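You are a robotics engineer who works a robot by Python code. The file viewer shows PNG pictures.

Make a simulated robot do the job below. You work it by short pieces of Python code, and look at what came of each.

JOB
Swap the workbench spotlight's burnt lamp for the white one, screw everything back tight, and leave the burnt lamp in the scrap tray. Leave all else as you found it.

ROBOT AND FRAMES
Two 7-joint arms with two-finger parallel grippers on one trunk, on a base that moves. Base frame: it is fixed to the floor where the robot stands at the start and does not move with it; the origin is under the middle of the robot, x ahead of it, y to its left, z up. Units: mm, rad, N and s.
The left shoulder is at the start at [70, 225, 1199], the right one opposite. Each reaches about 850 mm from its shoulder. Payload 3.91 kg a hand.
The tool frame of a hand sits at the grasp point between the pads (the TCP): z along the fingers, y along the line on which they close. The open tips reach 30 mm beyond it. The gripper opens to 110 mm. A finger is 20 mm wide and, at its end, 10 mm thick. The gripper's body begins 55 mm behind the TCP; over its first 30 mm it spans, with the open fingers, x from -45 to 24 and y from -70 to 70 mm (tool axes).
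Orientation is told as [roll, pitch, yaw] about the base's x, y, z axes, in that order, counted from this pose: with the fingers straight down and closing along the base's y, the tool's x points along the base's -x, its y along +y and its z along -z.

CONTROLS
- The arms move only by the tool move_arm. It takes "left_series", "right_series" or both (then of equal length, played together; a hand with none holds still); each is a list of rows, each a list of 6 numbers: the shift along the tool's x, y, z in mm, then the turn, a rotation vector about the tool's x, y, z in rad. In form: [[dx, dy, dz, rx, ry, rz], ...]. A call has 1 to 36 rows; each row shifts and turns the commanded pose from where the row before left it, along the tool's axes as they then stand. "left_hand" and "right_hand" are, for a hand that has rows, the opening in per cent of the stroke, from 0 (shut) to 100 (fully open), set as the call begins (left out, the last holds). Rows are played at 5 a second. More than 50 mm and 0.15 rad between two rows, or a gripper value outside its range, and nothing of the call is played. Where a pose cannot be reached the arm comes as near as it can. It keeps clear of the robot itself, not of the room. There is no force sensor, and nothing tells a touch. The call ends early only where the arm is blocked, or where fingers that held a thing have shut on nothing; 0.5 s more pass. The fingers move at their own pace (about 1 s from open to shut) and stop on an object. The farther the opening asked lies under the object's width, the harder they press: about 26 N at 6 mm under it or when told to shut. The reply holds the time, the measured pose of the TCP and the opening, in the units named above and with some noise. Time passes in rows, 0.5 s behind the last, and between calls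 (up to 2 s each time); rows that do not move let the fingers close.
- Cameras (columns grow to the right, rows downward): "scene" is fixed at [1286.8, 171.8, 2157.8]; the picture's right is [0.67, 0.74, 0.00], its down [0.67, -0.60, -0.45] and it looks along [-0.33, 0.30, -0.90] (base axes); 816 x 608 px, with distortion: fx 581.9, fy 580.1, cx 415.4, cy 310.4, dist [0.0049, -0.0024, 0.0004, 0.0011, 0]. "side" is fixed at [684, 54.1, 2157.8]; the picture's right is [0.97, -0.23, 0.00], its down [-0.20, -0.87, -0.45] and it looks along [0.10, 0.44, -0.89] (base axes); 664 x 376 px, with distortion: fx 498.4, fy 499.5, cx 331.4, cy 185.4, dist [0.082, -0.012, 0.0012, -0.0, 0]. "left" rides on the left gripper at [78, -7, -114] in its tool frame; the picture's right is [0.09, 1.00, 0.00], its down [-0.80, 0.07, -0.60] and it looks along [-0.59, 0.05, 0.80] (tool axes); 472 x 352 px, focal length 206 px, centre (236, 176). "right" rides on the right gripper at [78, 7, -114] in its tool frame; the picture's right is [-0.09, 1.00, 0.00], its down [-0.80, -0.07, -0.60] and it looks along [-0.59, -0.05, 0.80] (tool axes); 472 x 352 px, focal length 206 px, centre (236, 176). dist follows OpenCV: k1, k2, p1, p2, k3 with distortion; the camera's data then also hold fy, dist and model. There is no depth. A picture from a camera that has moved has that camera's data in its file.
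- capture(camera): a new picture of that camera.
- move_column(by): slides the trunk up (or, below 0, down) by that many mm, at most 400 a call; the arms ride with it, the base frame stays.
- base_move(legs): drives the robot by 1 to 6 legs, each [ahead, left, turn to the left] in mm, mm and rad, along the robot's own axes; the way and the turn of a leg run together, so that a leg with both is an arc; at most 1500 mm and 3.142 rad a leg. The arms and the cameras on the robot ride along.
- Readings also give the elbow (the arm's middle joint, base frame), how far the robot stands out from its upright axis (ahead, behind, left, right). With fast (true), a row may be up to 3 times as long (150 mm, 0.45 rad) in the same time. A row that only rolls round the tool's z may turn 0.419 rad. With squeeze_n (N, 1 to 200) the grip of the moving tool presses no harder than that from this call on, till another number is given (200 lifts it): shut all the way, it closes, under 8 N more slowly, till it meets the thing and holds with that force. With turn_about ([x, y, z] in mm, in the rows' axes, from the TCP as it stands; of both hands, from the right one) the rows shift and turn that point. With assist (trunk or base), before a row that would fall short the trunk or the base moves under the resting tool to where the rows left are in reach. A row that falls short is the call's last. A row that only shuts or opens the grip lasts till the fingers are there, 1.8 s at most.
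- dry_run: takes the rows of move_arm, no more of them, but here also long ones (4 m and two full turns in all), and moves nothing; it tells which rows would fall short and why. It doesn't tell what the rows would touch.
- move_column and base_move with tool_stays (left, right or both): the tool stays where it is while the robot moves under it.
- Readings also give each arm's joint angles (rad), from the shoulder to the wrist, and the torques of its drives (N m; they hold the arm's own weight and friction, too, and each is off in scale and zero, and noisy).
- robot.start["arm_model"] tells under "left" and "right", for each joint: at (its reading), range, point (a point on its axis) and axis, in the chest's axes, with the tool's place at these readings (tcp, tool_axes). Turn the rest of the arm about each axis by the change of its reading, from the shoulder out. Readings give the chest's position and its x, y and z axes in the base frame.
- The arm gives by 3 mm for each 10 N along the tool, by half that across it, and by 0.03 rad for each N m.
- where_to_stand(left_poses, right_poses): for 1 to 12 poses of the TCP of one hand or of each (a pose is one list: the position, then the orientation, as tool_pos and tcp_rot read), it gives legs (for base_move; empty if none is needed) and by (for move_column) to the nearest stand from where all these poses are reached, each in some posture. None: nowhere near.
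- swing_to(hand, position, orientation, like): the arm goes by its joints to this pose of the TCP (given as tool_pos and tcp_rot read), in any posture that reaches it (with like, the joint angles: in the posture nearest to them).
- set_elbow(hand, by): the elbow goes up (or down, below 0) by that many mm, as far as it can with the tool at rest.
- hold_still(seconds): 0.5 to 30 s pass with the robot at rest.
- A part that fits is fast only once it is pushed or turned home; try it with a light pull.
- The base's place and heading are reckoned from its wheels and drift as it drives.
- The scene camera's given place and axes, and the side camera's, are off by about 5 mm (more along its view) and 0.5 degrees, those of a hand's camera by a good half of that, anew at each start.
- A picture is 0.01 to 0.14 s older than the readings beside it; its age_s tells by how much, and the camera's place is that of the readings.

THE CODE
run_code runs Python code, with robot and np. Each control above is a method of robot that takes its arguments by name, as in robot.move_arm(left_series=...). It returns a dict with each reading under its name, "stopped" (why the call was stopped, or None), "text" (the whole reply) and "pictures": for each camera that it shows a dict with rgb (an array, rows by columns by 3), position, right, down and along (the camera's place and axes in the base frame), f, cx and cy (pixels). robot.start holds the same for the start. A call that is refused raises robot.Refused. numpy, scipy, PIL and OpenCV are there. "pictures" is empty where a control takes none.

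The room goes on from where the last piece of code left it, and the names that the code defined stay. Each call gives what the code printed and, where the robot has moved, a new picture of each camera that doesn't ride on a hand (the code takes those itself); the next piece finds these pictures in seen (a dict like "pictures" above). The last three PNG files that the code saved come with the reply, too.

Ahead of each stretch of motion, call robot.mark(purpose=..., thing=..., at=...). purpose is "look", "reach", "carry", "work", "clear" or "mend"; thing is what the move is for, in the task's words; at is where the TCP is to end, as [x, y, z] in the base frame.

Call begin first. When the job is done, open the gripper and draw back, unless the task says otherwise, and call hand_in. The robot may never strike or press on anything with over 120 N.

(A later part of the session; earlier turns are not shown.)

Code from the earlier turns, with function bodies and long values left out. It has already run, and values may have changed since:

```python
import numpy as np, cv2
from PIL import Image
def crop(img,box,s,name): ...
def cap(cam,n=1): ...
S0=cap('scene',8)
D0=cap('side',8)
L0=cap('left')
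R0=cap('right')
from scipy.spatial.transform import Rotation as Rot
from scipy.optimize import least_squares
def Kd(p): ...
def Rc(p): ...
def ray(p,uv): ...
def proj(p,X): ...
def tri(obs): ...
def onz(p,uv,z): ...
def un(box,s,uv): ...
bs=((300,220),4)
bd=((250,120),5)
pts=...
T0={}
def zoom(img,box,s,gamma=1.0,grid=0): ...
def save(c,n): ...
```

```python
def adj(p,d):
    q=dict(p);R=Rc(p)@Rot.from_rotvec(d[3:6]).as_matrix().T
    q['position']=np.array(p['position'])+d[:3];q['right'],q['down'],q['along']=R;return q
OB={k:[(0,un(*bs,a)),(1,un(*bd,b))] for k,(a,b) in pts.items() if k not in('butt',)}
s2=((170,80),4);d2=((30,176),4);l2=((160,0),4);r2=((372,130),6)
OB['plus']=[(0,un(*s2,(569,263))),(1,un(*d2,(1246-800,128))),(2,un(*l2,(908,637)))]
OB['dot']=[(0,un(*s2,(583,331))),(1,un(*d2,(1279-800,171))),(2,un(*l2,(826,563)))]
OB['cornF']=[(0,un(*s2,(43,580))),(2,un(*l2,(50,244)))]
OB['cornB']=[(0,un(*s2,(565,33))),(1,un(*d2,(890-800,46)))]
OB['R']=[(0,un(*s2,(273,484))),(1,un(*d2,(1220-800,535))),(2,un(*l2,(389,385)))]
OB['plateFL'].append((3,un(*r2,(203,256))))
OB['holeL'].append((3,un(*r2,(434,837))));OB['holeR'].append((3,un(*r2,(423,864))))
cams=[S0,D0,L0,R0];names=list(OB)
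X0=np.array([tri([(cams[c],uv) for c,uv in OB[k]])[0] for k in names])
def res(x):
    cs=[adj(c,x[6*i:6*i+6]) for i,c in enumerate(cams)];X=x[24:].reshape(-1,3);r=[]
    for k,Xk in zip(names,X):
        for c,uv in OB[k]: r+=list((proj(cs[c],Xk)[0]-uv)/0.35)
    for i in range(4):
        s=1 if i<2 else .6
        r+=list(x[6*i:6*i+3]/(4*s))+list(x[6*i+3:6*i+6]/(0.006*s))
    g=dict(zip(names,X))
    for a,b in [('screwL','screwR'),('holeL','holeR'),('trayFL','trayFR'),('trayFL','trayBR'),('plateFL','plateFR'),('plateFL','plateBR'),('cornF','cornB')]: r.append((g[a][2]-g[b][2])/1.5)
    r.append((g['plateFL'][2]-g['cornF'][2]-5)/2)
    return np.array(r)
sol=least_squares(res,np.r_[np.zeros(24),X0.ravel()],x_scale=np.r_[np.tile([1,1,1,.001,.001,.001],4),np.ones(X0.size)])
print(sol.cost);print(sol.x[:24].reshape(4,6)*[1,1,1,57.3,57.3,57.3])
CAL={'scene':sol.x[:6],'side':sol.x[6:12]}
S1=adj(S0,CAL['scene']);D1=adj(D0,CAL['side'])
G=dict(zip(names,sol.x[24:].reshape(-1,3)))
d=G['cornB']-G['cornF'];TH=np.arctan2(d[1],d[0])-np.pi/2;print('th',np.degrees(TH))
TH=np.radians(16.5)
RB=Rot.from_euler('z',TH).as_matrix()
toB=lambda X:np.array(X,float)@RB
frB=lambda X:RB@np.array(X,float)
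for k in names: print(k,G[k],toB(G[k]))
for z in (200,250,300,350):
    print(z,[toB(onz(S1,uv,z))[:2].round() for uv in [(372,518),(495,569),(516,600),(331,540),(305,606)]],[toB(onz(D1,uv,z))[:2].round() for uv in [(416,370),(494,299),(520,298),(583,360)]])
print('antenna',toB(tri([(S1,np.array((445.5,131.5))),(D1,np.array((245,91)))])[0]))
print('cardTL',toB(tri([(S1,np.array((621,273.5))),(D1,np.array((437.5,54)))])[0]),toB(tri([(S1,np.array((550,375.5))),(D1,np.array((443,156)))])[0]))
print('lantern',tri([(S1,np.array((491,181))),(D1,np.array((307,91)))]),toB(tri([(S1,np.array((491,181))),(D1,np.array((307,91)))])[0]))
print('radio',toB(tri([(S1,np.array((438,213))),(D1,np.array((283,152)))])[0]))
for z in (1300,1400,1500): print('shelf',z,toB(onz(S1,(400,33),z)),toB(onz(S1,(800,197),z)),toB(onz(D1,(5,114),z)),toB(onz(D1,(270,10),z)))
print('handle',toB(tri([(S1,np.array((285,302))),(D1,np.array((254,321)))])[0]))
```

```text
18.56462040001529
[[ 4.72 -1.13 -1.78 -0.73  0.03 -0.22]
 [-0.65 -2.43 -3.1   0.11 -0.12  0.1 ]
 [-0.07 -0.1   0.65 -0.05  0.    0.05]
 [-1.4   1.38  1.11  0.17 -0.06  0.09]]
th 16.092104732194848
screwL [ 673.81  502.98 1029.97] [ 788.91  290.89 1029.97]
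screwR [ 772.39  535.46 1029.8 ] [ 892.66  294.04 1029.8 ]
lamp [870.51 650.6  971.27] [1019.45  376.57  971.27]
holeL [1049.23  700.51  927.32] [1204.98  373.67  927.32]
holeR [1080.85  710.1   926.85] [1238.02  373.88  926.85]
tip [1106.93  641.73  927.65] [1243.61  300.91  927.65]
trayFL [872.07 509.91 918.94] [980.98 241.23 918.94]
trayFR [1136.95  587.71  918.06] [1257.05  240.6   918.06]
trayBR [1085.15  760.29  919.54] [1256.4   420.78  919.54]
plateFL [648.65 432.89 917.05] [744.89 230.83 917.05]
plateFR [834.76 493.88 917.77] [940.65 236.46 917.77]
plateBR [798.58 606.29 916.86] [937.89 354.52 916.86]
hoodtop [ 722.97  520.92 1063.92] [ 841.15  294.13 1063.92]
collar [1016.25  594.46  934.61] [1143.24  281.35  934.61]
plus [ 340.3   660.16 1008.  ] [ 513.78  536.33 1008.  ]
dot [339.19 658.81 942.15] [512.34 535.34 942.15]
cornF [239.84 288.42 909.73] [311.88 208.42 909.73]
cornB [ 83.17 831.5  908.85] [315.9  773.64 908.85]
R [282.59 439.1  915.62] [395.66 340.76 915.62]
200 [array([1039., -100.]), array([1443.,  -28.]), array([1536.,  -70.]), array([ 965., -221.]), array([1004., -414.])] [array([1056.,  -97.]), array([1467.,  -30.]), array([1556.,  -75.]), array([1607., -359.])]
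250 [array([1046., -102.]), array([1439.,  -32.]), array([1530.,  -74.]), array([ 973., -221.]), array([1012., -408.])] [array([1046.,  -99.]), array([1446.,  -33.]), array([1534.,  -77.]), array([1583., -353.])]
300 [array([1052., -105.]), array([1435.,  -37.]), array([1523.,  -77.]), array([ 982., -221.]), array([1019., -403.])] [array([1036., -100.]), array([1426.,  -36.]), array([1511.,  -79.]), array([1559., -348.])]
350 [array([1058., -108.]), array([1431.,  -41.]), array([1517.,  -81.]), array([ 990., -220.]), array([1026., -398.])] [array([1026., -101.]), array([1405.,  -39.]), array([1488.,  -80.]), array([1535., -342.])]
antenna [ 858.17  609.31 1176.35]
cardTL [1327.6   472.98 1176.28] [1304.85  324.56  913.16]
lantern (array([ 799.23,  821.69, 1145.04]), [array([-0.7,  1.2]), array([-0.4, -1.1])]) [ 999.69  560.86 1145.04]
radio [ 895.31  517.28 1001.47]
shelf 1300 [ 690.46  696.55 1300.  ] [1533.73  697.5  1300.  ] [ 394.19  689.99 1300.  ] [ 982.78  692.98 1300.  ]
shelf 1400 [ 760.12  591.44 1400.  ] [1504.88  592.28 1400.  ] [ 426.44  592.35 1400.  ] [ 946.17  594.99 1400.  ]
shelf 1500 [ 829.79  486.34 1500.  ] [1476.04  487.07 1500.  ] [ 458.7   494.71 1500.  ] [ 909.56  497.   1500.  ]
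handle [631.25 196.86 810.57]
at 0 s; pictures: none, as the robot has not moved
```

```python
AM=robot.start['arm_model']
R_T0=np.diag([-1.,1,-1])
def rpy2R(r): return Rot.from_euler('xyz',r).as_matrix()@R_T0
def R2rpy(R): return Rot.from_matrix(R@R_T0.T).as_euler('xyz')
def rod(a,t):
    K=np.array([[0,-a[2],a[1]],[a[2],0,-a[0]],[-a[1],a[0],0]]);return np.eye(3)+np.sin(t)*K+(1-np.cos(t))*K@K
AMn={h:dict(at=np.array(m['at']),rng=np.array(m['range']),pt=np.array(m['point']),ax=np.array(m['axis'])/np.linalg.norm(m['axis'],axis=1)[:,None],tcp=np.array(m['tcp']),R=Rot.from_matrix(np.array(m['tool_axes']).T).as_matrix()) for h,m in AM.items()}
def fk(h,q,full=False):
    m=AMn[h];R=np.eye(3);t=np.zeros(3);P=[];A=[]
    for i in range(7):
        P.append(R@m['pt'][i]+t);A.append(R@m['ax'][i])
        Ri=rod(m['ax'][i],q[i]-m['at'][i]);t=t+R@(m['pt'][i]-Ri@m['pt'][i]);R=R@Ri
    p=R@m['tcp']+t;Rt=R@m['R']
    if full:
        P=np.array(P);A=np.array(A);return p,Rt,P,np.vstack([np.cross(A,p-P).T,A.T])
    return p,Rt
def ik(h,p,R,q0,it=60,cen=0.05):
    rng=AMn[h]['rng'];q=np.clip(np.array(q0,float),rng[:,0],rng[:,1]);W=np.array([1,1,1,300,300,300.])
    mid=rng.mean(1);hw=(rng[:,1]-rng[:,0])/2
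    for k in range(it):
        pp,RR,P,J=fk(h,q,True);e=np.r_[p-pp,Rot.from_matrix(R@RR.T).as_rotvec()]*W;J=J*W[:,None]
        Ji=J.T@np.linalg.inv(J@J.T+100*np.eye(6));dq=Ji@e
        if k<it-15: dq+=(np.eye(7)-Ji@J)@(-cen*((q-mid)/hw)**5*4)
        dq*=min(1,0.4/(np.abs(dq).max()+1e-9));q=np.clip(q+dq,rng[:,0],rng[:,1])
    pp,RR,P,J=fk(h,q,True);e=np.r_[p-pp,Rot.from_matrix(R@RR.T).as_rotvec()]*W
    return q,np.linalg.norm(e),P[3]
def Rz(a): return Rot.from_euler('z',a,degrees=True).as_matrix()
def RT(z,x):
    z=np.array(z,float);z/=np.linalg.norm(z);x=np.array(x,float);x=x-z*(x@z);x/=np.linalg.norm(x);return np.array([x,np.cross(z,x),z]).T
def dirv(a): return np.array([np.cos(np.radians(a)),np.sin(np.radians(a)),0])
def down(a,tilt=0):
    # camera looks toward azimuth a; tilt>0 leans fingertips toward a
    t=np.radians(tilt);return RT(dirv(a)*np.sin(t)+np.array([0,0,-np.cos(t)]),-dirv(a)*np.cos(t)+np.array([0,0,-np.sin(t)]))
q0={h:np.array(robot.start[h+'_joint angles']) for h in('left','right')}
def test(h,st,p,R,q=None):
    Rb=Rz(st[2]);o=np.array([st[0],st[1],st[3]])
    q,e,el=ik(h,Rb.T@(np.array(p)-o),Rb.T@R,q0[h] if q is None else q)
    return q,round(e,1),(Rb@el+o).round()
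for st in [(660,-100,80,1200),(660,-100,70,1200)]:
    print(st)
    for nm,h,p,R in [('pickSD','right',(1143,281,946),down(11)),('hood','right',(841,294,1070),down(2)),('hood90','right',(841,294,1070),down(92)),('lamp','right',(1019,377,990),down(2)),('lamp90','right',(1019,377,990),down(92)),('holder','right',(1238,374,960),down(2)),('holder90','right',(1238,374,960),down(92)),('scrap','right',(400,305,970),down(130,25)),
        ('screwL','left',(789,291,1185),down(90)),('screwR','left',(893,294,1185),down(90)),('screwR0','left',(893,294,1185),down(0)),('hoL','left',(720,300,1200),down(10,90)),('hoR','right',(780,300,1200),down(10))]:
        print(nm,*test(h,st,p,R))
for uv in [(60,205),(5,160),(70,215)]: print(toB(onz(R0,uv,900)),toB(onz(R0,uv,0)))
for uv in [(72,360),(150,417),(229,340),(215,385)]: print('base',onz(S1,uv,150),onz(S1,uv,60))
```

```text
(660, -100, 80, 1200)
pickSD [ 2.09  1.16 -2.22  1.67 -1.39  0.18 -3.  ] 13.6 [1182.    0. 1256.]
hood [ 2.36  0.5  -2.06  1.97 -1.24  0.6  -1.95] 0.0 [1057.   98. 1386.]
hood90 [ 2.85  0.08 -2.57  2.07 -0.29  0.83 -3.  ] 51.9 [ 927.   23. 1483.]
lamp [ 2.11  0.69 -2.23  1.54 -1.29  0.41 -2.57] 0.0 [1109.  106. 1313.]
lamp90 [ 2.66  0.21 -2.57  1.88 -0.29  0.83 -3.  ] 266.3 [ 975.   67. 1454.]
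holder [ 2.05  0.71 -2.57  1.   -1.12  0.69 -3.  ] 40.0 [1117.  107. 1293.]
holder90 [ 2.88  0.51 -2.57  1.87 -0.51  0.97 -3.  ] 478.7 [1047.  -13. 1453.]
scrap [ 2.48 -0.4  -2.16  1.42 -0.32  0.36 -3.  ] 202.3 [ 795.  120. 1407.]
screwL [-0.8   2.57  1.48  1.63 -1.47  0.7   3.  ] 185.4 [ 341.  217. 1382.]
screwR [-0.88  2.57  1.54  1.49 -1.47  0.6   3.  ] 302.5 [ 343.  229. 1369.]
screwR0 [-0.72  2.57  1.3   1.52 -1.23  0.86  1.83] 323.5 [ 338.  204. 1395.]
hoL [ 0.99  1.24 -0.94  2.43 -0.19  0.09  1.51] 0.0 [ 196.  153. 1150.]
hoR [ 2.68  0.23 -2.1   1.72 -1.24  1.03 -2.13] 0.0 [ 972.   56. 1460.]
(660, -100, 70, 1200)
pickSD [ 2.06  0.8  -2.29  1.54 -1.23  0.34 -3.  ] 0.5 [1158.    3. 1291.]
hood [ 2.33  0.26 -2.03  1.81 -1.17  0.65 -2.02] 0.0 [1029.   70. 1397.]
hood90 [ 2.81 -0.13 -2.57  1.91 -0.08  0.88 -3.  ] 37.2 [ 889.    7. 1475.]
lamp [ 2.07  0.36 -2.26  1.36 -1.18  0.56 -2.58] 0.0 [1072.   95. 1326.]
lamp90 [ 2.56 -0.06 -2.57  1.71  0.01  0.9  -3.  ] 266.2 [ 932.   62. 1440.]
holder [ 1.89  0.37 -2.57  0.74 -1.05  0.89 -3.  ] 47.0 [1082.  110. 1273.]
holder90 [ 2.71  0.08 -2.57  1.86  0.07  0.98 -3.  ] 490.4 [ 956.   13. 1466.]
scrap [ 2.59 -0.4  -2.07  1.39 -0.22  0.38 -3.  ] 269.3 [ 822.   70. 1425.]
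screwL [-0.76  2.57  1.42  1.7  -1.47  0.72  3.  ] 125.9 [ 399.  261. 1389.]
screwR [-0.86  2.57  1.47  1.48 -1.47  0.62  3.  ] 233.4 [ 404.  277. 1372.]
screwR0 [-0.77  2.57  1.3   1.5  -1.39  0.82  1.8 ] 254.7 [ 399.  263. 1387.]
hoL [ 1.27  1.63 -1.28  2.51  0.02  0.11  1.57] 28.6 [ 193.  146. 1206.]
hoR [ 2.66  0.03 -2.08  1.56 -1.14  1.09 -2.18] 0.0 [ 939.   27. 1462.]
[ 550.59 -579.07  900.  ] [  980.77 -1899.98     0.  ]
[ 405.29 -576.47  900.  ] [  492.59 -1891.25     0.  ]
[ 588.08 -585.33  900.  ] [ 1106.74 -1921.03     0.  ]
base [-154.41 -263.87  150.  ] [-219.28 -283.37   60.  ]
base [ 230.92 -162.2   150.  ] [ 183.34 -177.13   60.  ]
base [172.21 212.91 150.  ] [122.   214.81  60.  ]
base [286.32  74.69 150.  ] [241.22  70.38  60.  ]
at 0 s; pictures: none, as the robot has not moved
```

```python
rs=np.random.RandomState(0)
def marg(h,q,n=7):
    r=AMn[h]['rng'];return np.minimum(q-r[:,0],r[:,1]-q)[:n].min()
def ikall(h,st,p,R,n=25):
    out=[];r=AMn[h]['rng']
    for i in range(n):
        q,e,el=test(h,st,p,R,r[:,0]+(r[:,1]-r[:,0])*(0.1+0.8*rs.rand(7)))
        if e<1.5 and not any(np.abs(q-o[0]).max()<0.5 for o in out): out.append((q,el))
    return sorted(out,key=lambda o:-marg(h,o[0]))
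import time;t=time.time()
for st in [(655,-110,80,1300)]:
    print(st)
    for nm,h,p,R in [('pickSD','right',(1143,281,946),down(11)),('pickSD-','right',(1143,281,946),down(191)),('hood','right',(841,294,1070),down(2)),('hood90','right',(841,294,1070),down(92)),('hood180','right',(841,294,1070),down(182)),('lamp','right',(1019,377,990),down(2)),('lamp180','right',(1019,377,990),down(182)),('holder','right',(1238,374,960),down(2)),('holder180','right',(1238,374,960),down(182)),('scrap','right',(400,305,970),down(130,25)),('scrap2','right',(400,305,970),down(140,25)@Rz(90)),
        ('screwL','left',(789,291,1185),down(180)),('screwR','left',(893,294,1185),down(180)),('screwR0','left',(893,294,1185),down(0)),('hoL','left',(720,300,1200),down(10,90)),('hoR','right',(780,300,1200),down(10))]:
        print(nm)
        for q,el in ikall(h,st,p,R): print('    ',q,el,round(marg(h,q),2))
print(time.time()-t)
```

```text
(655, -110, 80, 1300)
pickSD
     [ 1.73 -0.22  2.09  1.57  1.08  0.16 -1.71] [ 894.  215. 1339.] 0.18
     [-0.93  2.45  0.1   1.65 -0.53  0.41 -2.7 ] [1112.   78. 1423.] 0.12
     [ 0.27  0.09  0.46  1.68 -0.11 -1.96  0.84] [ 942.    6. 1018.] 0.04
     [ 0.23  0.23  0.26  1.66  0.4  -1.98  0.53] [ 977.  -12. 1021.] 0.03
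pickSD-
     [ 1.75 -0.21  2.12  1.57  1.06  0.18  1.41] [ 897.  214. 1344.] 0.19
     [-0.98  2.31  0.29  1.63 -0.74  0.34  0.32] [1137.   58. 1399.] 0.17
     [ 1.42  1.16 -1.67  1.51 -1.34 -0.04 -0.02] [1177.    5. 1277.] 0.13
     [ 0.32  0.02  0.58  1.66 -0.42 -1.98 -2.11] [ 926.   24. 1021.] 0.03
hood
     [ 2.07  0.52 -2.06  1.95 -1.2   0.32 -1.97] [1063.  130. 1422.] 0.26
hood90
     [ 1.99  0.55 -1.96  1.94 -1.29  0.28  2.72] [1071.  134. 1402.] 0.17
hood180
     [ 2.06  0.53 -2.04  1.95 -1.22  0.31  1.17] [1066.  131. 1417.] 0.24
lamp
     [ 1.82  0.69 -2.14  1.44 -1.19  0.25 -2.61] [1107.  119. 1350.] 0.27
lamp180
     [ 1.73  0.72 -1.99  1.41 -1.28  0.17  0.48] [1113.  116. 1330.] 0.18
holder
     [ 0.78  0.35  0.12  0.89  0.84 -1.78  0.2 ] [1031.  107. 1114.] 0.22
     [ 0.69  0.32  0.3   1.03  0.2  -1.79  0.72] [1024.   91. 1094.] 0.22
     [ 1.56  0.24  2.03  0.62  1.29  0.36 -1.13] [1029.  183. 1288.] 0.18
     [ 1.4   0.68 -1.46  0.43 -1.45 -0.06  2.66] [1104.  124. 1260.] 0.02
holder180
     [1.62 0.24 2.16 0.7  1.18 0.48 1.9 ] [1028.  184. 1302.] 0.28
     [ 0.74  0.33  0.51  0.95 -0.65 -1.79 -1.73] [1030.   99. 1105.] 0.22
     [ 1.53  0.71 -1.94  0.59 -1.32  0.31 -0.28] [1110.  121. 1284.] 0.15
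scrap
scrap2
screwL
     [ 2.33  0.01 -1.95  1.62 -1.14  0.74 -1.34] [ 503.  210. 1503.] 0.32
screwR
     [ 2.32 -0.37 -2.05  1.17 -1.1   0.93 -1.36] [ 608.  175. 1480.] 0.03
screwR0
     [ 2.3  -0.37 -2.03  1.16 -1.14  0.91  1.75] [ 608.  178. 1477.] 0.03
hoL
     [ 0.25  0.91 -0.45  2.32 -0.45  0.11  1.04] [ 230.  100. 1121.] 0.19
     [ 0.95  1.21 -1.3   2.33  0.03  0.14  1.2 ] [ 195.  145. 1234.] 0.18
     [-0.97  2.29  0.39  2.31  0.77  0.06  1.45] [ 261.  208. 1401.] 0.18
hoR
     [ 2.41  0.31 -2.04  1.84 -1.19  0.72 -2.02] [1000.  100. 1512.] 0.27
4.279114246368408
at 0 s; pictures: none, as the robot has not moved
```

```python
tg=[('scrap',(400,305,960)),('screwL',(789,291,1185)),('screwR',(893,294,1185)),('fingL',(789,291,1060)),('hood',(841,294,1060)),('lamp',(1019,377,995)),('SD',(1143,281,946)),('hold',(1205,374,960)),('hold2',(1238,374,960)),('holdT',(1205,374,1085)),('hold2T',(1238,374,1085))]
hs=[120,110,100,90,80,70,60,50,40,30,20,10,0]
print(' '*14,' '.join('%5d'%h for h in hs))
for h in('right','left'):
    for nm,p in tg:
        row=[]
        for hd in hs:
            best=-1
            for a in (0,180):
                q,e,el=test(h,(660,-105,hd,1260),p,down(a),[2.0,0.5,-2.05,1.6,-1.2,0.4,0])
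                if e<1.5: best=max(best,marg(h,q,6))
            row.append('%5.2f'%best if best>=0 else '    -')
        print('%-5s %-8s'%(h,nm),' '.join(row))
save(np.hstack([zoom(R0['avg'],(0,120,160,352),4,0.7,20),zoom(L0['avg'],(0,120,160,352),4,0.7,20)]),'a.png')
save(zoom(D0['avg'],(584,316,664,376),8,0.7,20),'b.png')
```

```text
120   110   100    90    80    70    60    50    40    30    20    10     0
right scrap     0.28  0.19     -     -     -     -     -     -     -     -     -     -     -
right screwL       -     -  0.03  0.15  0.24  0.31  0.32  0.11     -     -     -     -     -
right screwR       -     -     -  0.00  0.14  0.24  0.33  0.27  0.03     -     -     -     -
right fingL        -     -  0.12  0.22  0.30  0.34  0.32  0.10     -     -     -     -     -
right hood         -     -  0.02  0.16  0.25  0.32  0.36  0.21     -     -     -     -     -
right lamp      0.39  0.04     -  0.10  0.22  0.31  0.27  0.09     -     -     -     -     -
right SD        0.23  0.44  0.32  0.05  0.15  0.28  0.29  0.20  0.17     -     -     -     -
right hold      0.49  0.46  0.01  0.07  0.14  0.13     -     -     -     -     -     -     -
right hold2     0.51  0.42  0.01  0.07  0.11  0.14     -     -     -     -     -     -     -
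right holdT     0.25  0.35     -     -  0.00  0.05     -     -     -     -     -     -     -
right hold2T    0.29  0.37     -     -     -     -     -     -     -     -     -     -     -
left  scrap     0.36  0.30  0.23  0.15  0.03  0.08  0.16  0.12     -  0.14  0.29     -     -
left  screwL       -     -  0.01  0.21  0.31  0.26  0.20  0.10  0.00     -     -     -     -
left  screwR       -     -     -     -  0.04  0.27  0.26  0.21  0.12  0.00     -     -     -
left  fingL        -     -     -  0.21  0.34  0.31  0.26  0.18  0.06     -     -     -     -
left  hood         -     -     -  0.02  0.25  0.32  0.29  0.23  0.14  0.00     -     -     -
left  lamp         -     -     -     -     -     -     -  0.21  0.21  0.18  0.11     -     -
left  SD           -     -     -     -     -     -     -     -  0.08  0.20  0.21  0.18  0.13
left  hold         -     -     -     -     -     -     -     -     -     -     -  0.14  0.12
left  hold2        -     -     -     -     -     -     -     -     -     -     -  0.07  0.12
left  holdT        -     -     -     -     -     -     -     -     -     -     -  0.03     -
left  hold2T       -     -     -     -     -     -     -     -     -     -     -     -  0.00
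at 0 s; pictures: a.png, b.png
```

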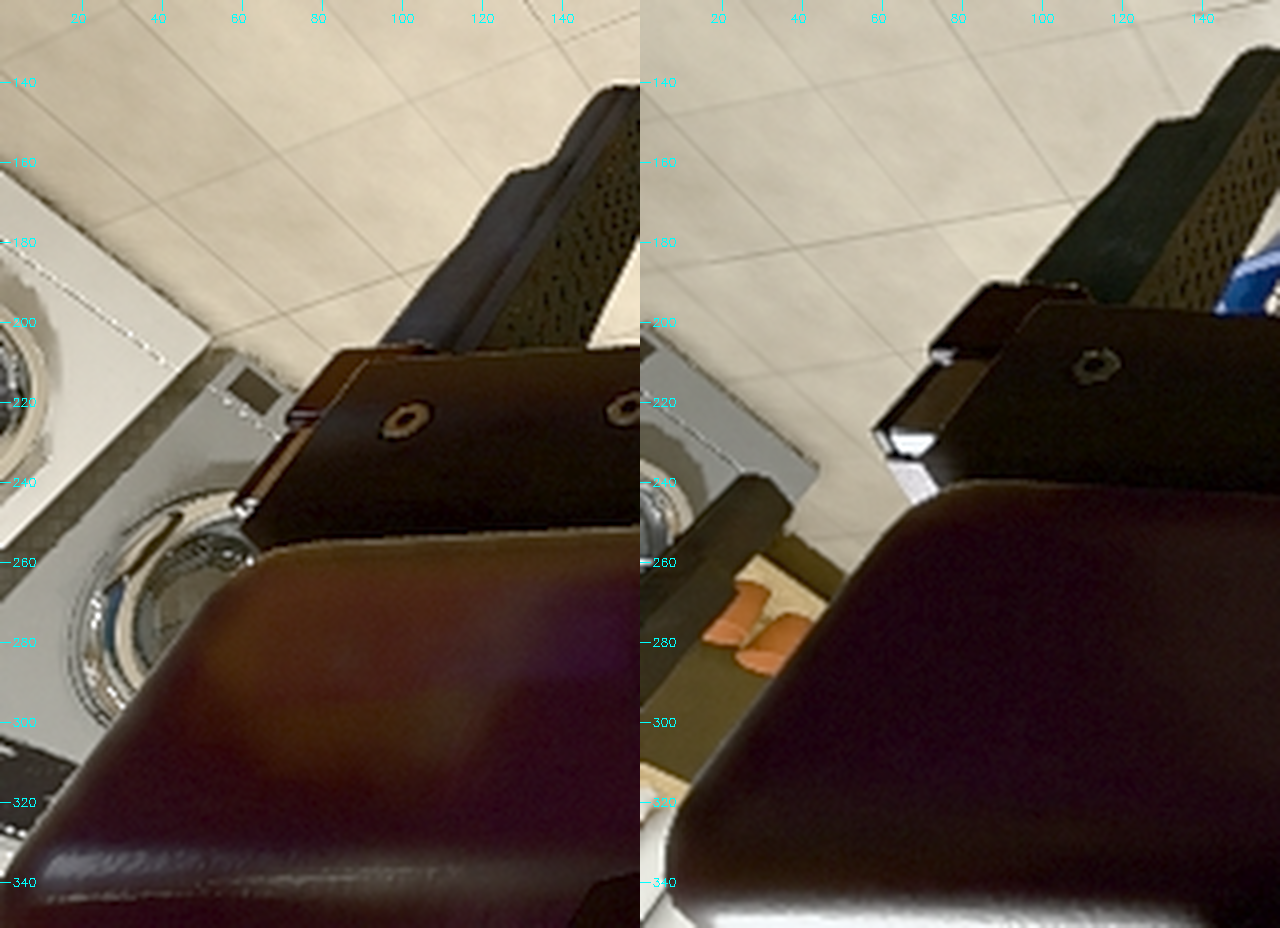

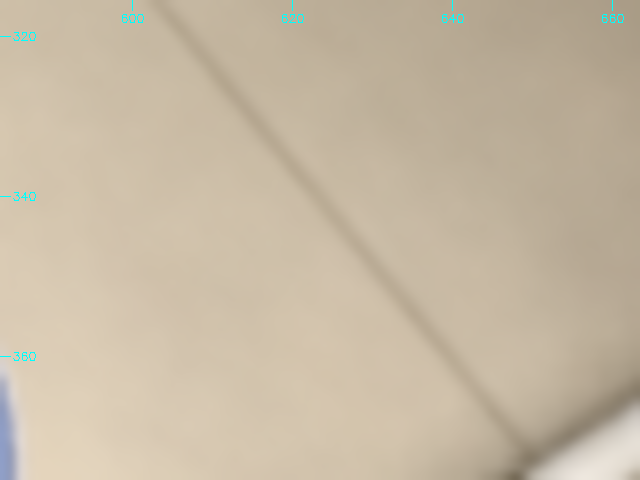

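```python
for h in('left','right'):
    for i in range(4):
        p=robot.capture(camera=h)['pictures'][h];print(h,p['position'],p['right']*100,p['along']*100,p['age_s'],p['rgb'][100,100])
print(robot.start['left_tool_pos'],robot.start['left_tcp_rot'])
print([m for m in dir(robot) if not m.startswith('_')])
# ground plan from the scene camera at base height
def ortho(p,ub,vb,z,s=1.0,img=None,gamma=0.8):
    us=np.arange(ub[0],ub[1],1/s);vs=np.arange(vb[1],vb[0],-1/s);U,V=np.meshgrid(us,vs)
    X=np.stack([U.ravel(),V.ravel(),np.full(U.size,z)],1)@RB.T
    Xc=(X-p['position'])@Rc(p).T;x=Xc[:,0]/Xc[:,2];y=Xc[:,1]/Xc[:,2];K,d=Kd(p);r2=x*x+y*y;k=1+d[0]*r2+d[1]*r2*r2
    xd=x*k+2*d[2]*x*y+d[3]*(r2+2*x*x);yd=y*k+d[2]*(r2+2*y*y)+2*d[3]*x*y
    im=cv2.remap(np.asarray(p['avg'] if img is None else img,np.float32),(xd*K[0,0]+K[0,2]).reshape(U.shape).astype(np.float32),(yd*K[1,1]+K[1,2]).reshape(U.shape).astype(np.float32),cv2.INTER_CUBIC)
    return (255*(np.clip(im,0,255)/255)**gamma).astype(np.uint8)
o=ortho(S1,(-400,1200),(-500,400),200,0.8,gamma=0.55)
cv2.circle(o,(320,320),int(265*.8),(0,255,0),1);cv2.circle(o,(int(1065*.8),int(500*.8)),int(265*.8),(0,255,0),1)
save(o,'a.png')
```

```text
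left [ 180.9  391.8 1304.1] [-8.77 99.61  0.03] [ 59.11   5.23 -80.49] 0.134 [195 184 159]
left [ 180.9  391.8 1304.1] [-8.77 99.61  0.03] [ 59.11   5.23 -80.49] 0.134 [201 190 165]
left [ 180.9  391.8 1304.1] [-8.77 99.61  0.03] [ 59.11   5.23 -80.49] 0.134 [191 180 157]
left [ 180.9  391.8 1304.1] [-8.77 99.61  0.03] [ 59.11   5.23 -80.49] 0.134 [196 185 161]
right [ 358.6   86.1 1281.4] [ 8.83 99.61 -0.2 ] [ 59.19  -5.41 -80.43] 0.121 [192 177 146]
right [ 358.6   86.1 1281.4] [ 8.83 99.61 -0.2 ] [ 59.19  -5.41 -80.43] 0.121 [206 188 157]
right [ 358.6   86.1 1281.4] [ 8.83 99.61 -0.2 ] [ 59.19  -5.41 -80.43] 0.121 [193 177 147]
right [ 358.6   86.1 1281.4] [ 8.83 99.61 -0.2 ] [ 59.19  -5.41 -80.43] 0.121 [202 185 153]
[259.1, 398.1, 1188.8] [-0.002, 0.001, 0.001]
['Refused', 'start']
at 0 s; pictures: a.png
```

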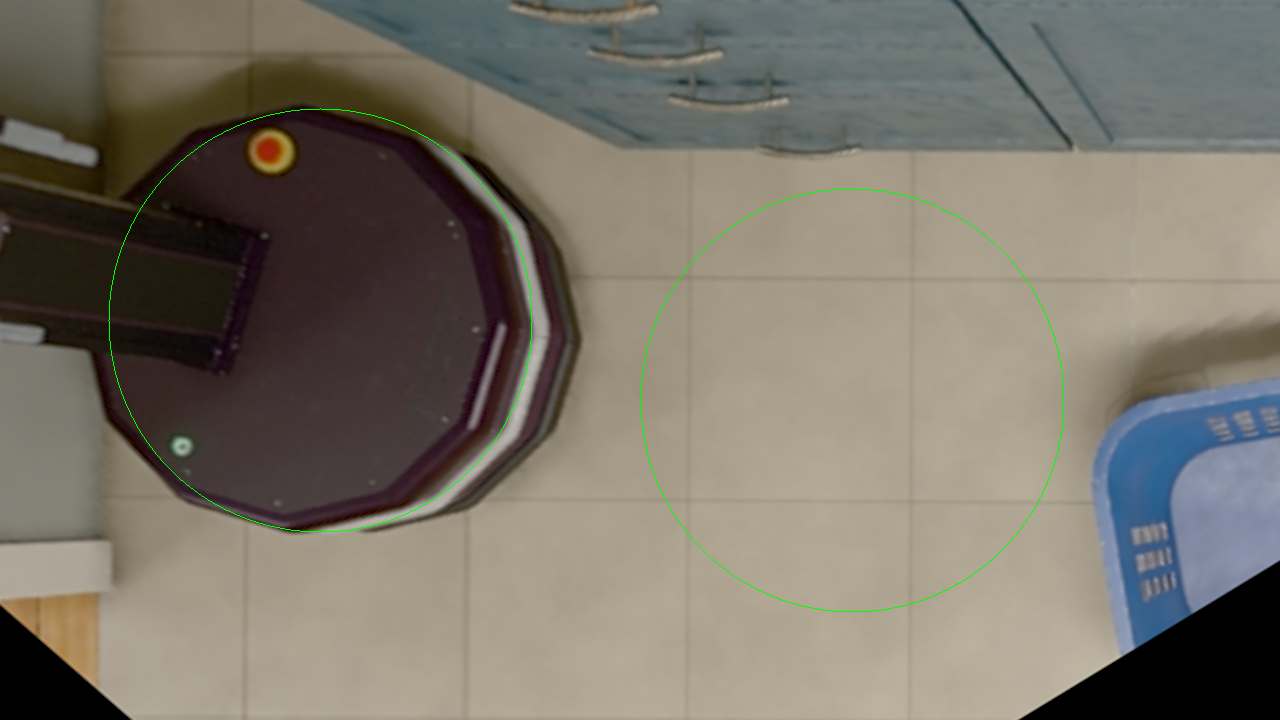

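```python
phi=np.radians(70)+TH;d=frB([660,-105,0])[:2]
V=np.array([[np.sin(phi),-(1-np.cos(phi))],[1-np.cos(phi),np.sin(phi)]])/phi
al=np.linalg.solve(V,d);print(al,phi)
robot.mark(purpose='reach',thing='screwdriver',at=[float(x) for x in frB([734,331,1168])])
r=robot.base_move(legs=[[float(al[0]),float(al[1]),float(phi)]])
print(r['text']);print(r['pictures'].keys())
last=r
L1=cap('left',4);R1=cap('right',8)
save(np.hstack([zoom(L1['avg'],(0,0,472,260),2,0.8),zoom(R1['avg'],(0,0,472,260),2,0.8)]),'a.png')
```

```text
[ 597.23 -430.57] 1.509709802975095
clock: 4.6
left_tool_pos: [255.9, 372.4, 1189.6]
left_tcp_rot: [-0.001, 0.004, 1.524]
left_finger_gap: 110.0
left_joint angles: [0.557, 2.559, -0.138, 2.213, -1.463, 1.002, 1.901]
left_joint torques: [1.8, 4.83, 5.14, -4.23, 0.01, -0.02, -0.11]
left_elbow: [246.6, 67.8, 1421.0]
right_tool_pos: [580.0, 534.7, 1168.1]
right_tcp_rot: [-0.003, 0.003, 1.526]
right_finger_gap: 110.3
right_joint angles: [2.653, -0.134, -2.175, 1.48, -0.845, 1.129, -3.002]
right_joint torques: [9.41, 9.04, 1.51, -9.71, -0.17, -0.27, -0.05]
right_elbow: [818.3, 308.1, 1454.9]
trunk travel left (down, up): [-694.0, 246.0]
robot x, y, heading: [640.5, 95.7, 1.531]
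stands out: [482.0, 265.0, 468.0, 285.0]
chest position: [637.6, 97.9, 1198.6]
chest axes: [[0.0457, 0.999, -0.0029], [-0.999, 0.0457, -0.0018], [-0.0017, 0.003, 1.0]]
cut short: leg 1
dict_keys([])
at 5 s; pictures: scene, side, a.png
```

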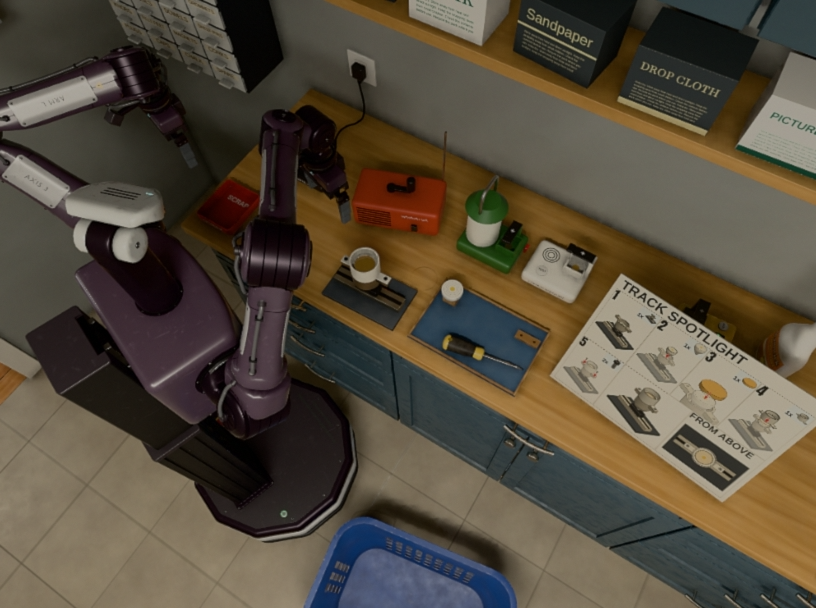

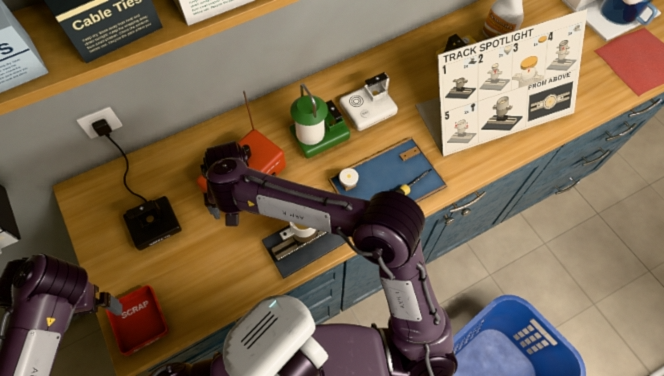

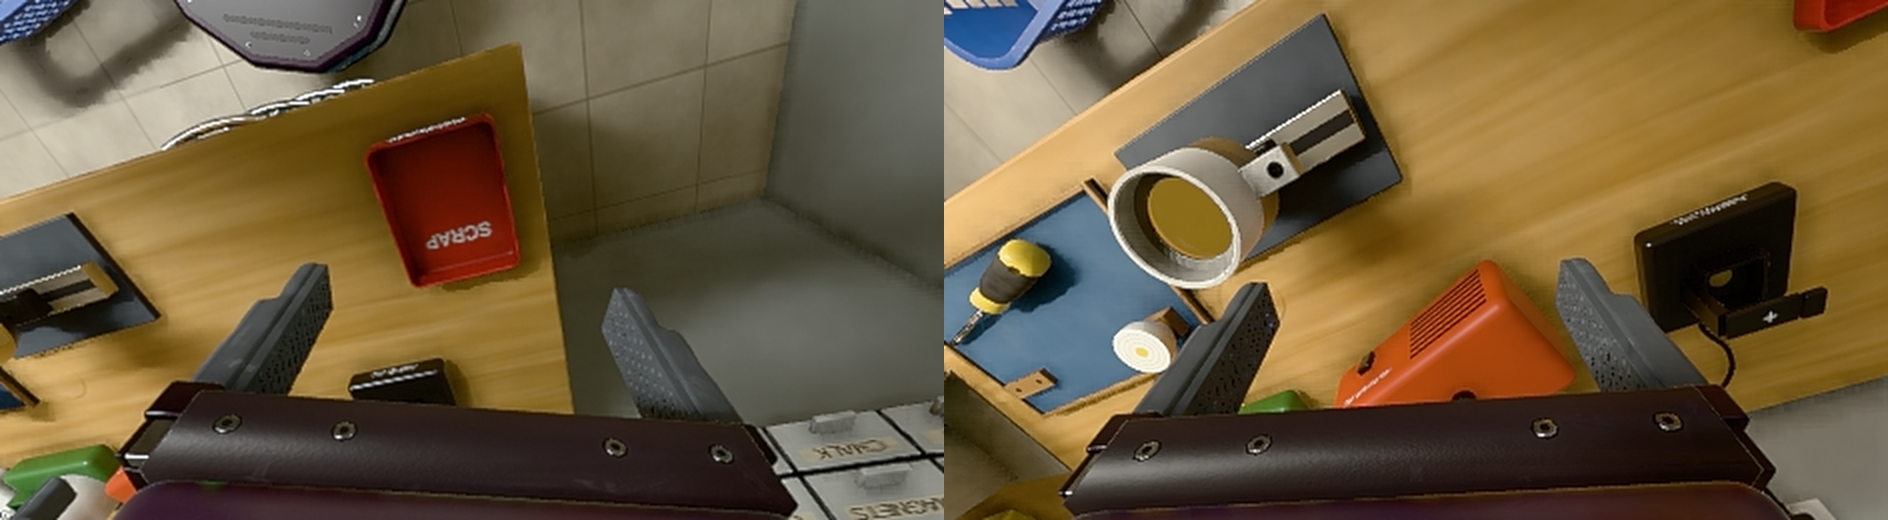

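```python
print(r['stopped'],toB([640.5,95.7,0]))
S2=adj(cap('scene',6),CAL['scene']);D2=adj(cap('side',6),CAL['side'])
o=ortho(S2,(200,1400),(-500,400),200,0.8,gamma=0.55);o1=ortho(S1,(200,1400),(-500,400),200,0.8,gamma=0.55)
c=toB([640.5,95.7,0]);cv2.circle(o,(int((c[0]-200)*.8),int((400-c[1])*.8)),int(265*.8),(0,255,0),1)
save(np.hstack([o,np.clip(128+2*(o.astype(int)-o1),0,255).astype(np.uint8)]),'a.png')
def overlay(p,box,s,Xs,gamma=0.8,grid=0,rad=3):
    c=zoom(p['avg'],box,s,gamma,grid)
    for X in Xs:
        X=np.atleast_2d(X);uv=(proj(p,X)-box[:2]+.5)*s-.5
        if len(X)==1: cv2.circle(c,tuple(int(round(a*16)) for a in uv[0]),rad*16,(255,0,255),1,cv2.LINE_AA,4)
        else: cv2.polylines(c,[np.round(uv*16).astype(np.int32)],False,(255,0,255),1,cv2.LINE_AA,4)
    return c
save(overlay(R1,(0,0,240,220),6,list(G.values()),grid=10),'b.png')
save(overlay(L1,(0,0,300,220),5,list(G.values()),grid=10),'c.png')
```

```text
None [641.3  -90.15   0.  ]
at 5 s; pictures: a.png, b.png, c.png
```

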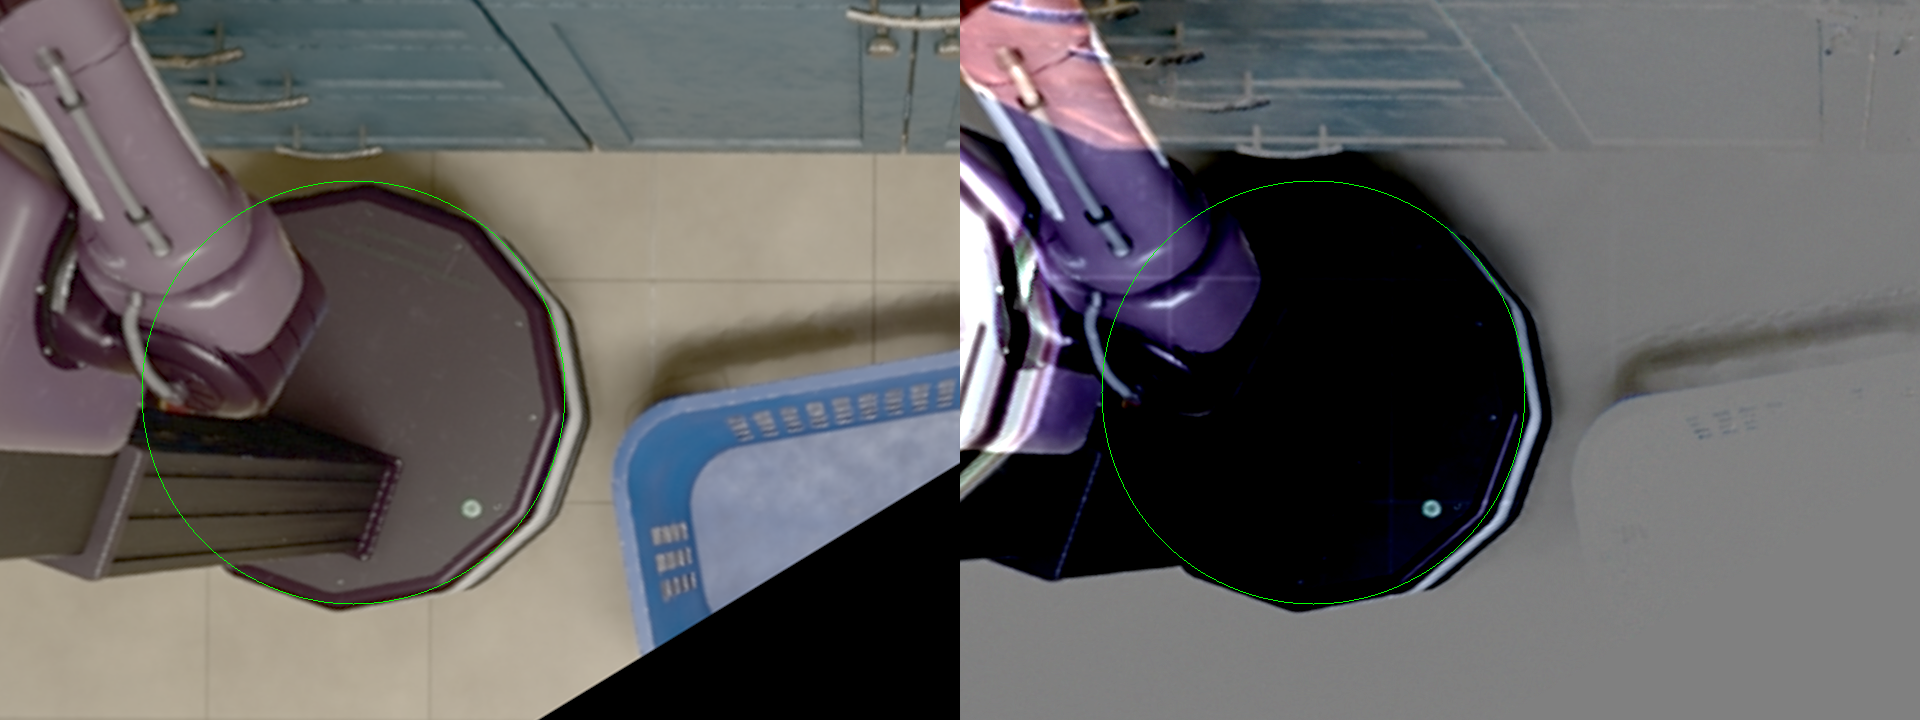

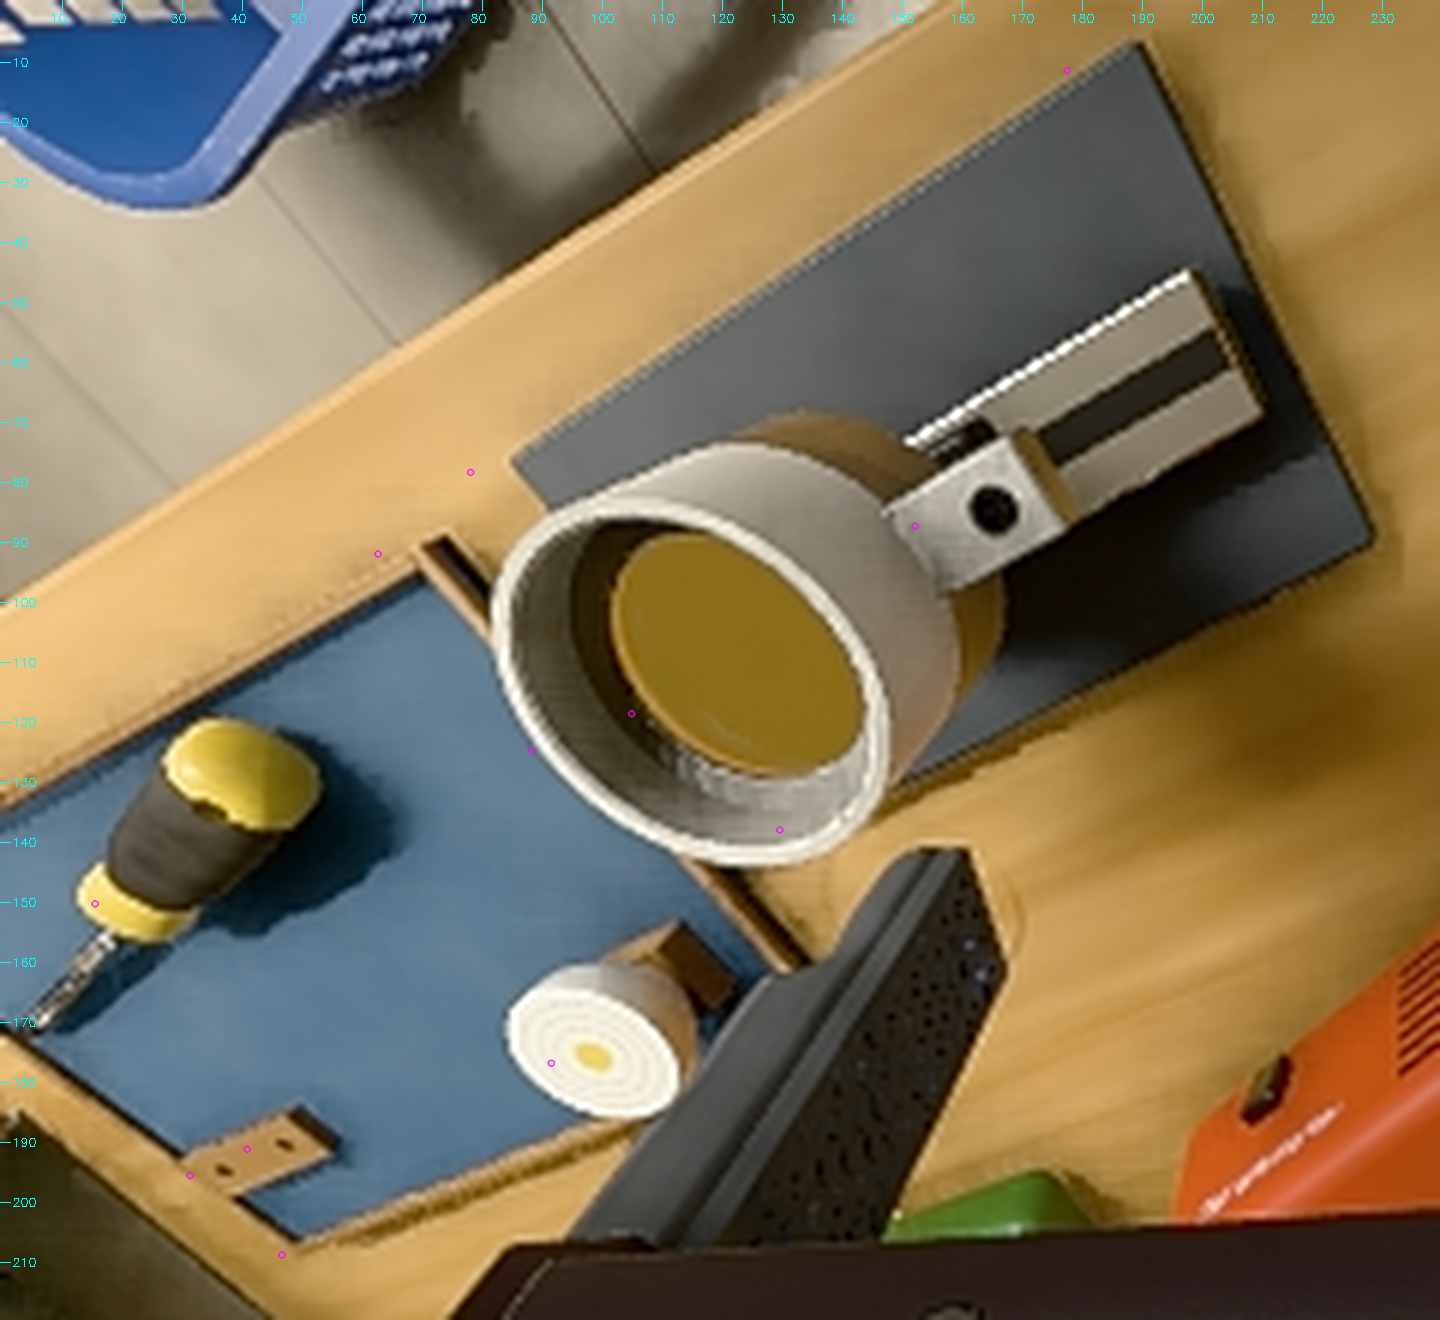

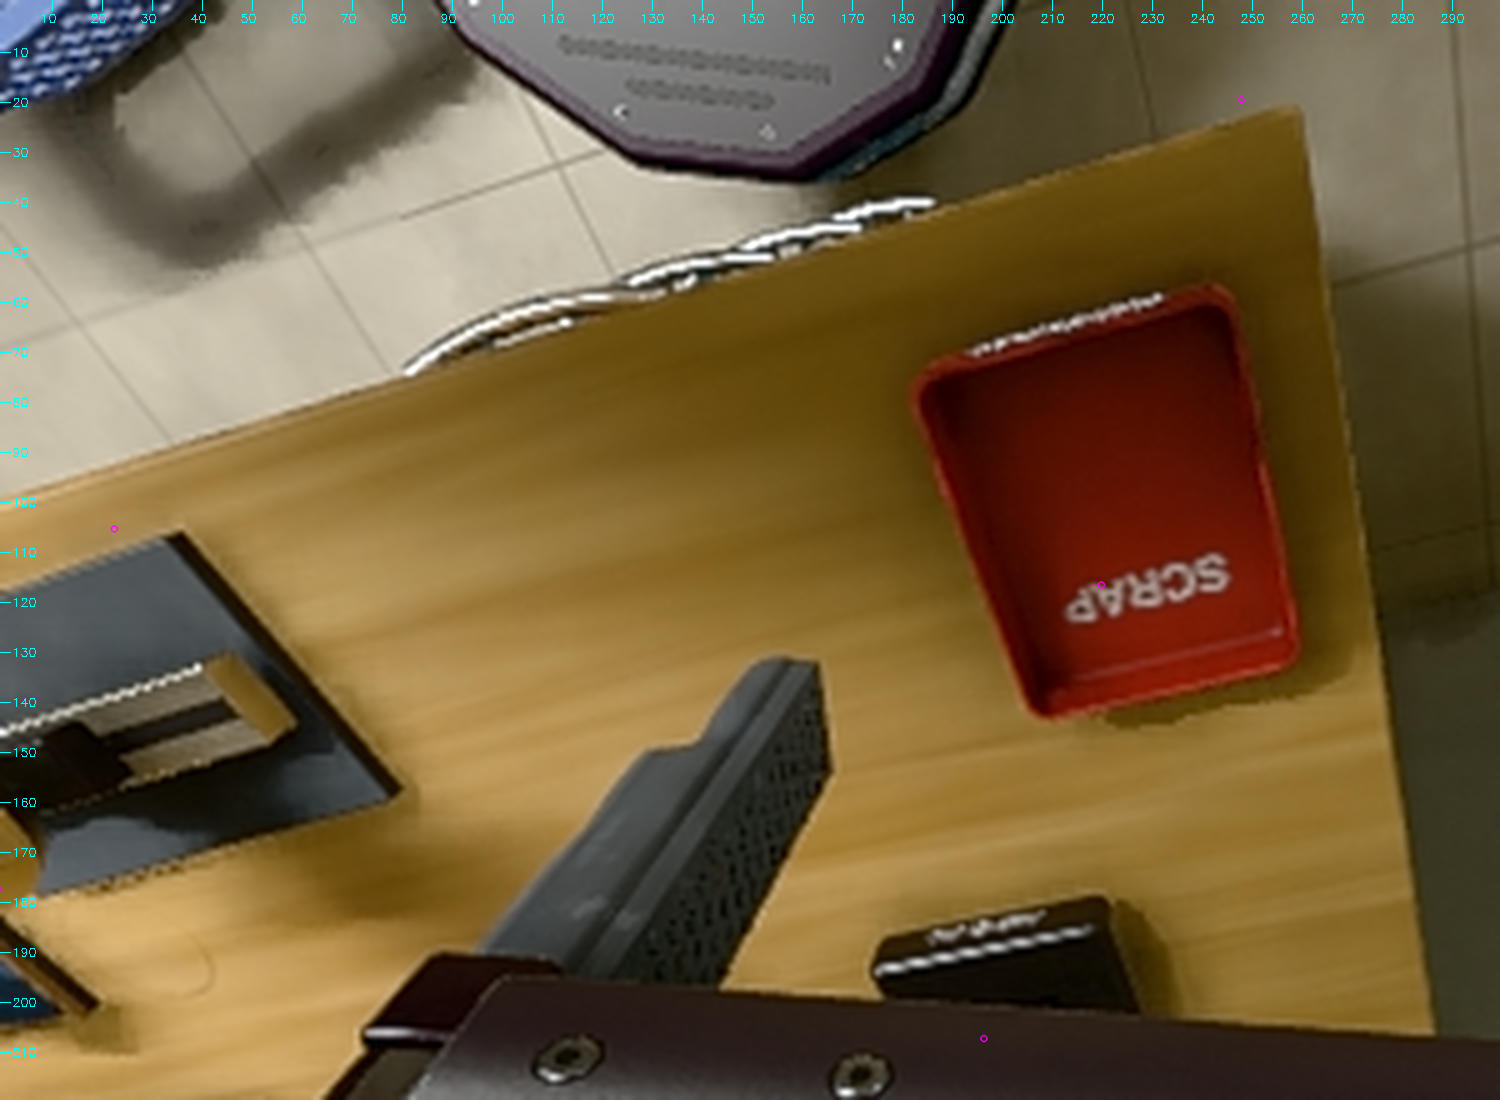

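```python
t=time.time();R1=cap('right',32);L1=cap('left',8);print(time.time()-t)
a=zoom(np.clip(R1['avg']*4,0,255),(153,73,178,98),24,0.8,5);b=zoom(R1['avg'],(0,115,60,175),10,0.6,10)
save(np.hstack([a,b]),'a.png')
def fingers(p): return np.hstack([zoom(p['avg'],(130,120,180,180),12,0.6,5),zoom(p['avg'],(290,120,340,180),12,0.6,5)])
save(np.vstack([fingers(R1),fingers(R0)]),'b.png');save(np.vstack([fingers(L1),fingers(L0)]),'c.png')
for h,p,rd in [('right',R1,last),('right',R0,robot.start),('left',L1,last),('left',L0,robot.start)]:
    Rt=rpy2R(rd[h+'_tcp_rot']);print(h,Rt.T@(p['position']-rd[h+'_tool_pos']),(Rc(p)@Rt).ravel()*100)
```

```text
11.349570989608765
right [  77.73    6.7  -113.89] [ -8.92  99.6   -0.17 -79.97  -7.26 -59.6  -59.37  -5.18  80.3 ]
right [  77.02    6.6  -113.24] [ -8.73  99.62  -0.01 -80.07  -7.02 -59.5  -59.27  -5.19  80.37]
left [  77.32   -4.71 -112.89] [  8.88  99.6    0.08 -80.03   7.18 -59.53 -59.3    5.22  80.35]
left [  78.32   -6.45 -115.21] [  8.67  99.62  -0.22 -80.13   6.84 -59.43 -59.19   5.33  80.42]
at 5 s; pictures: a.png, b.png, c.png
```

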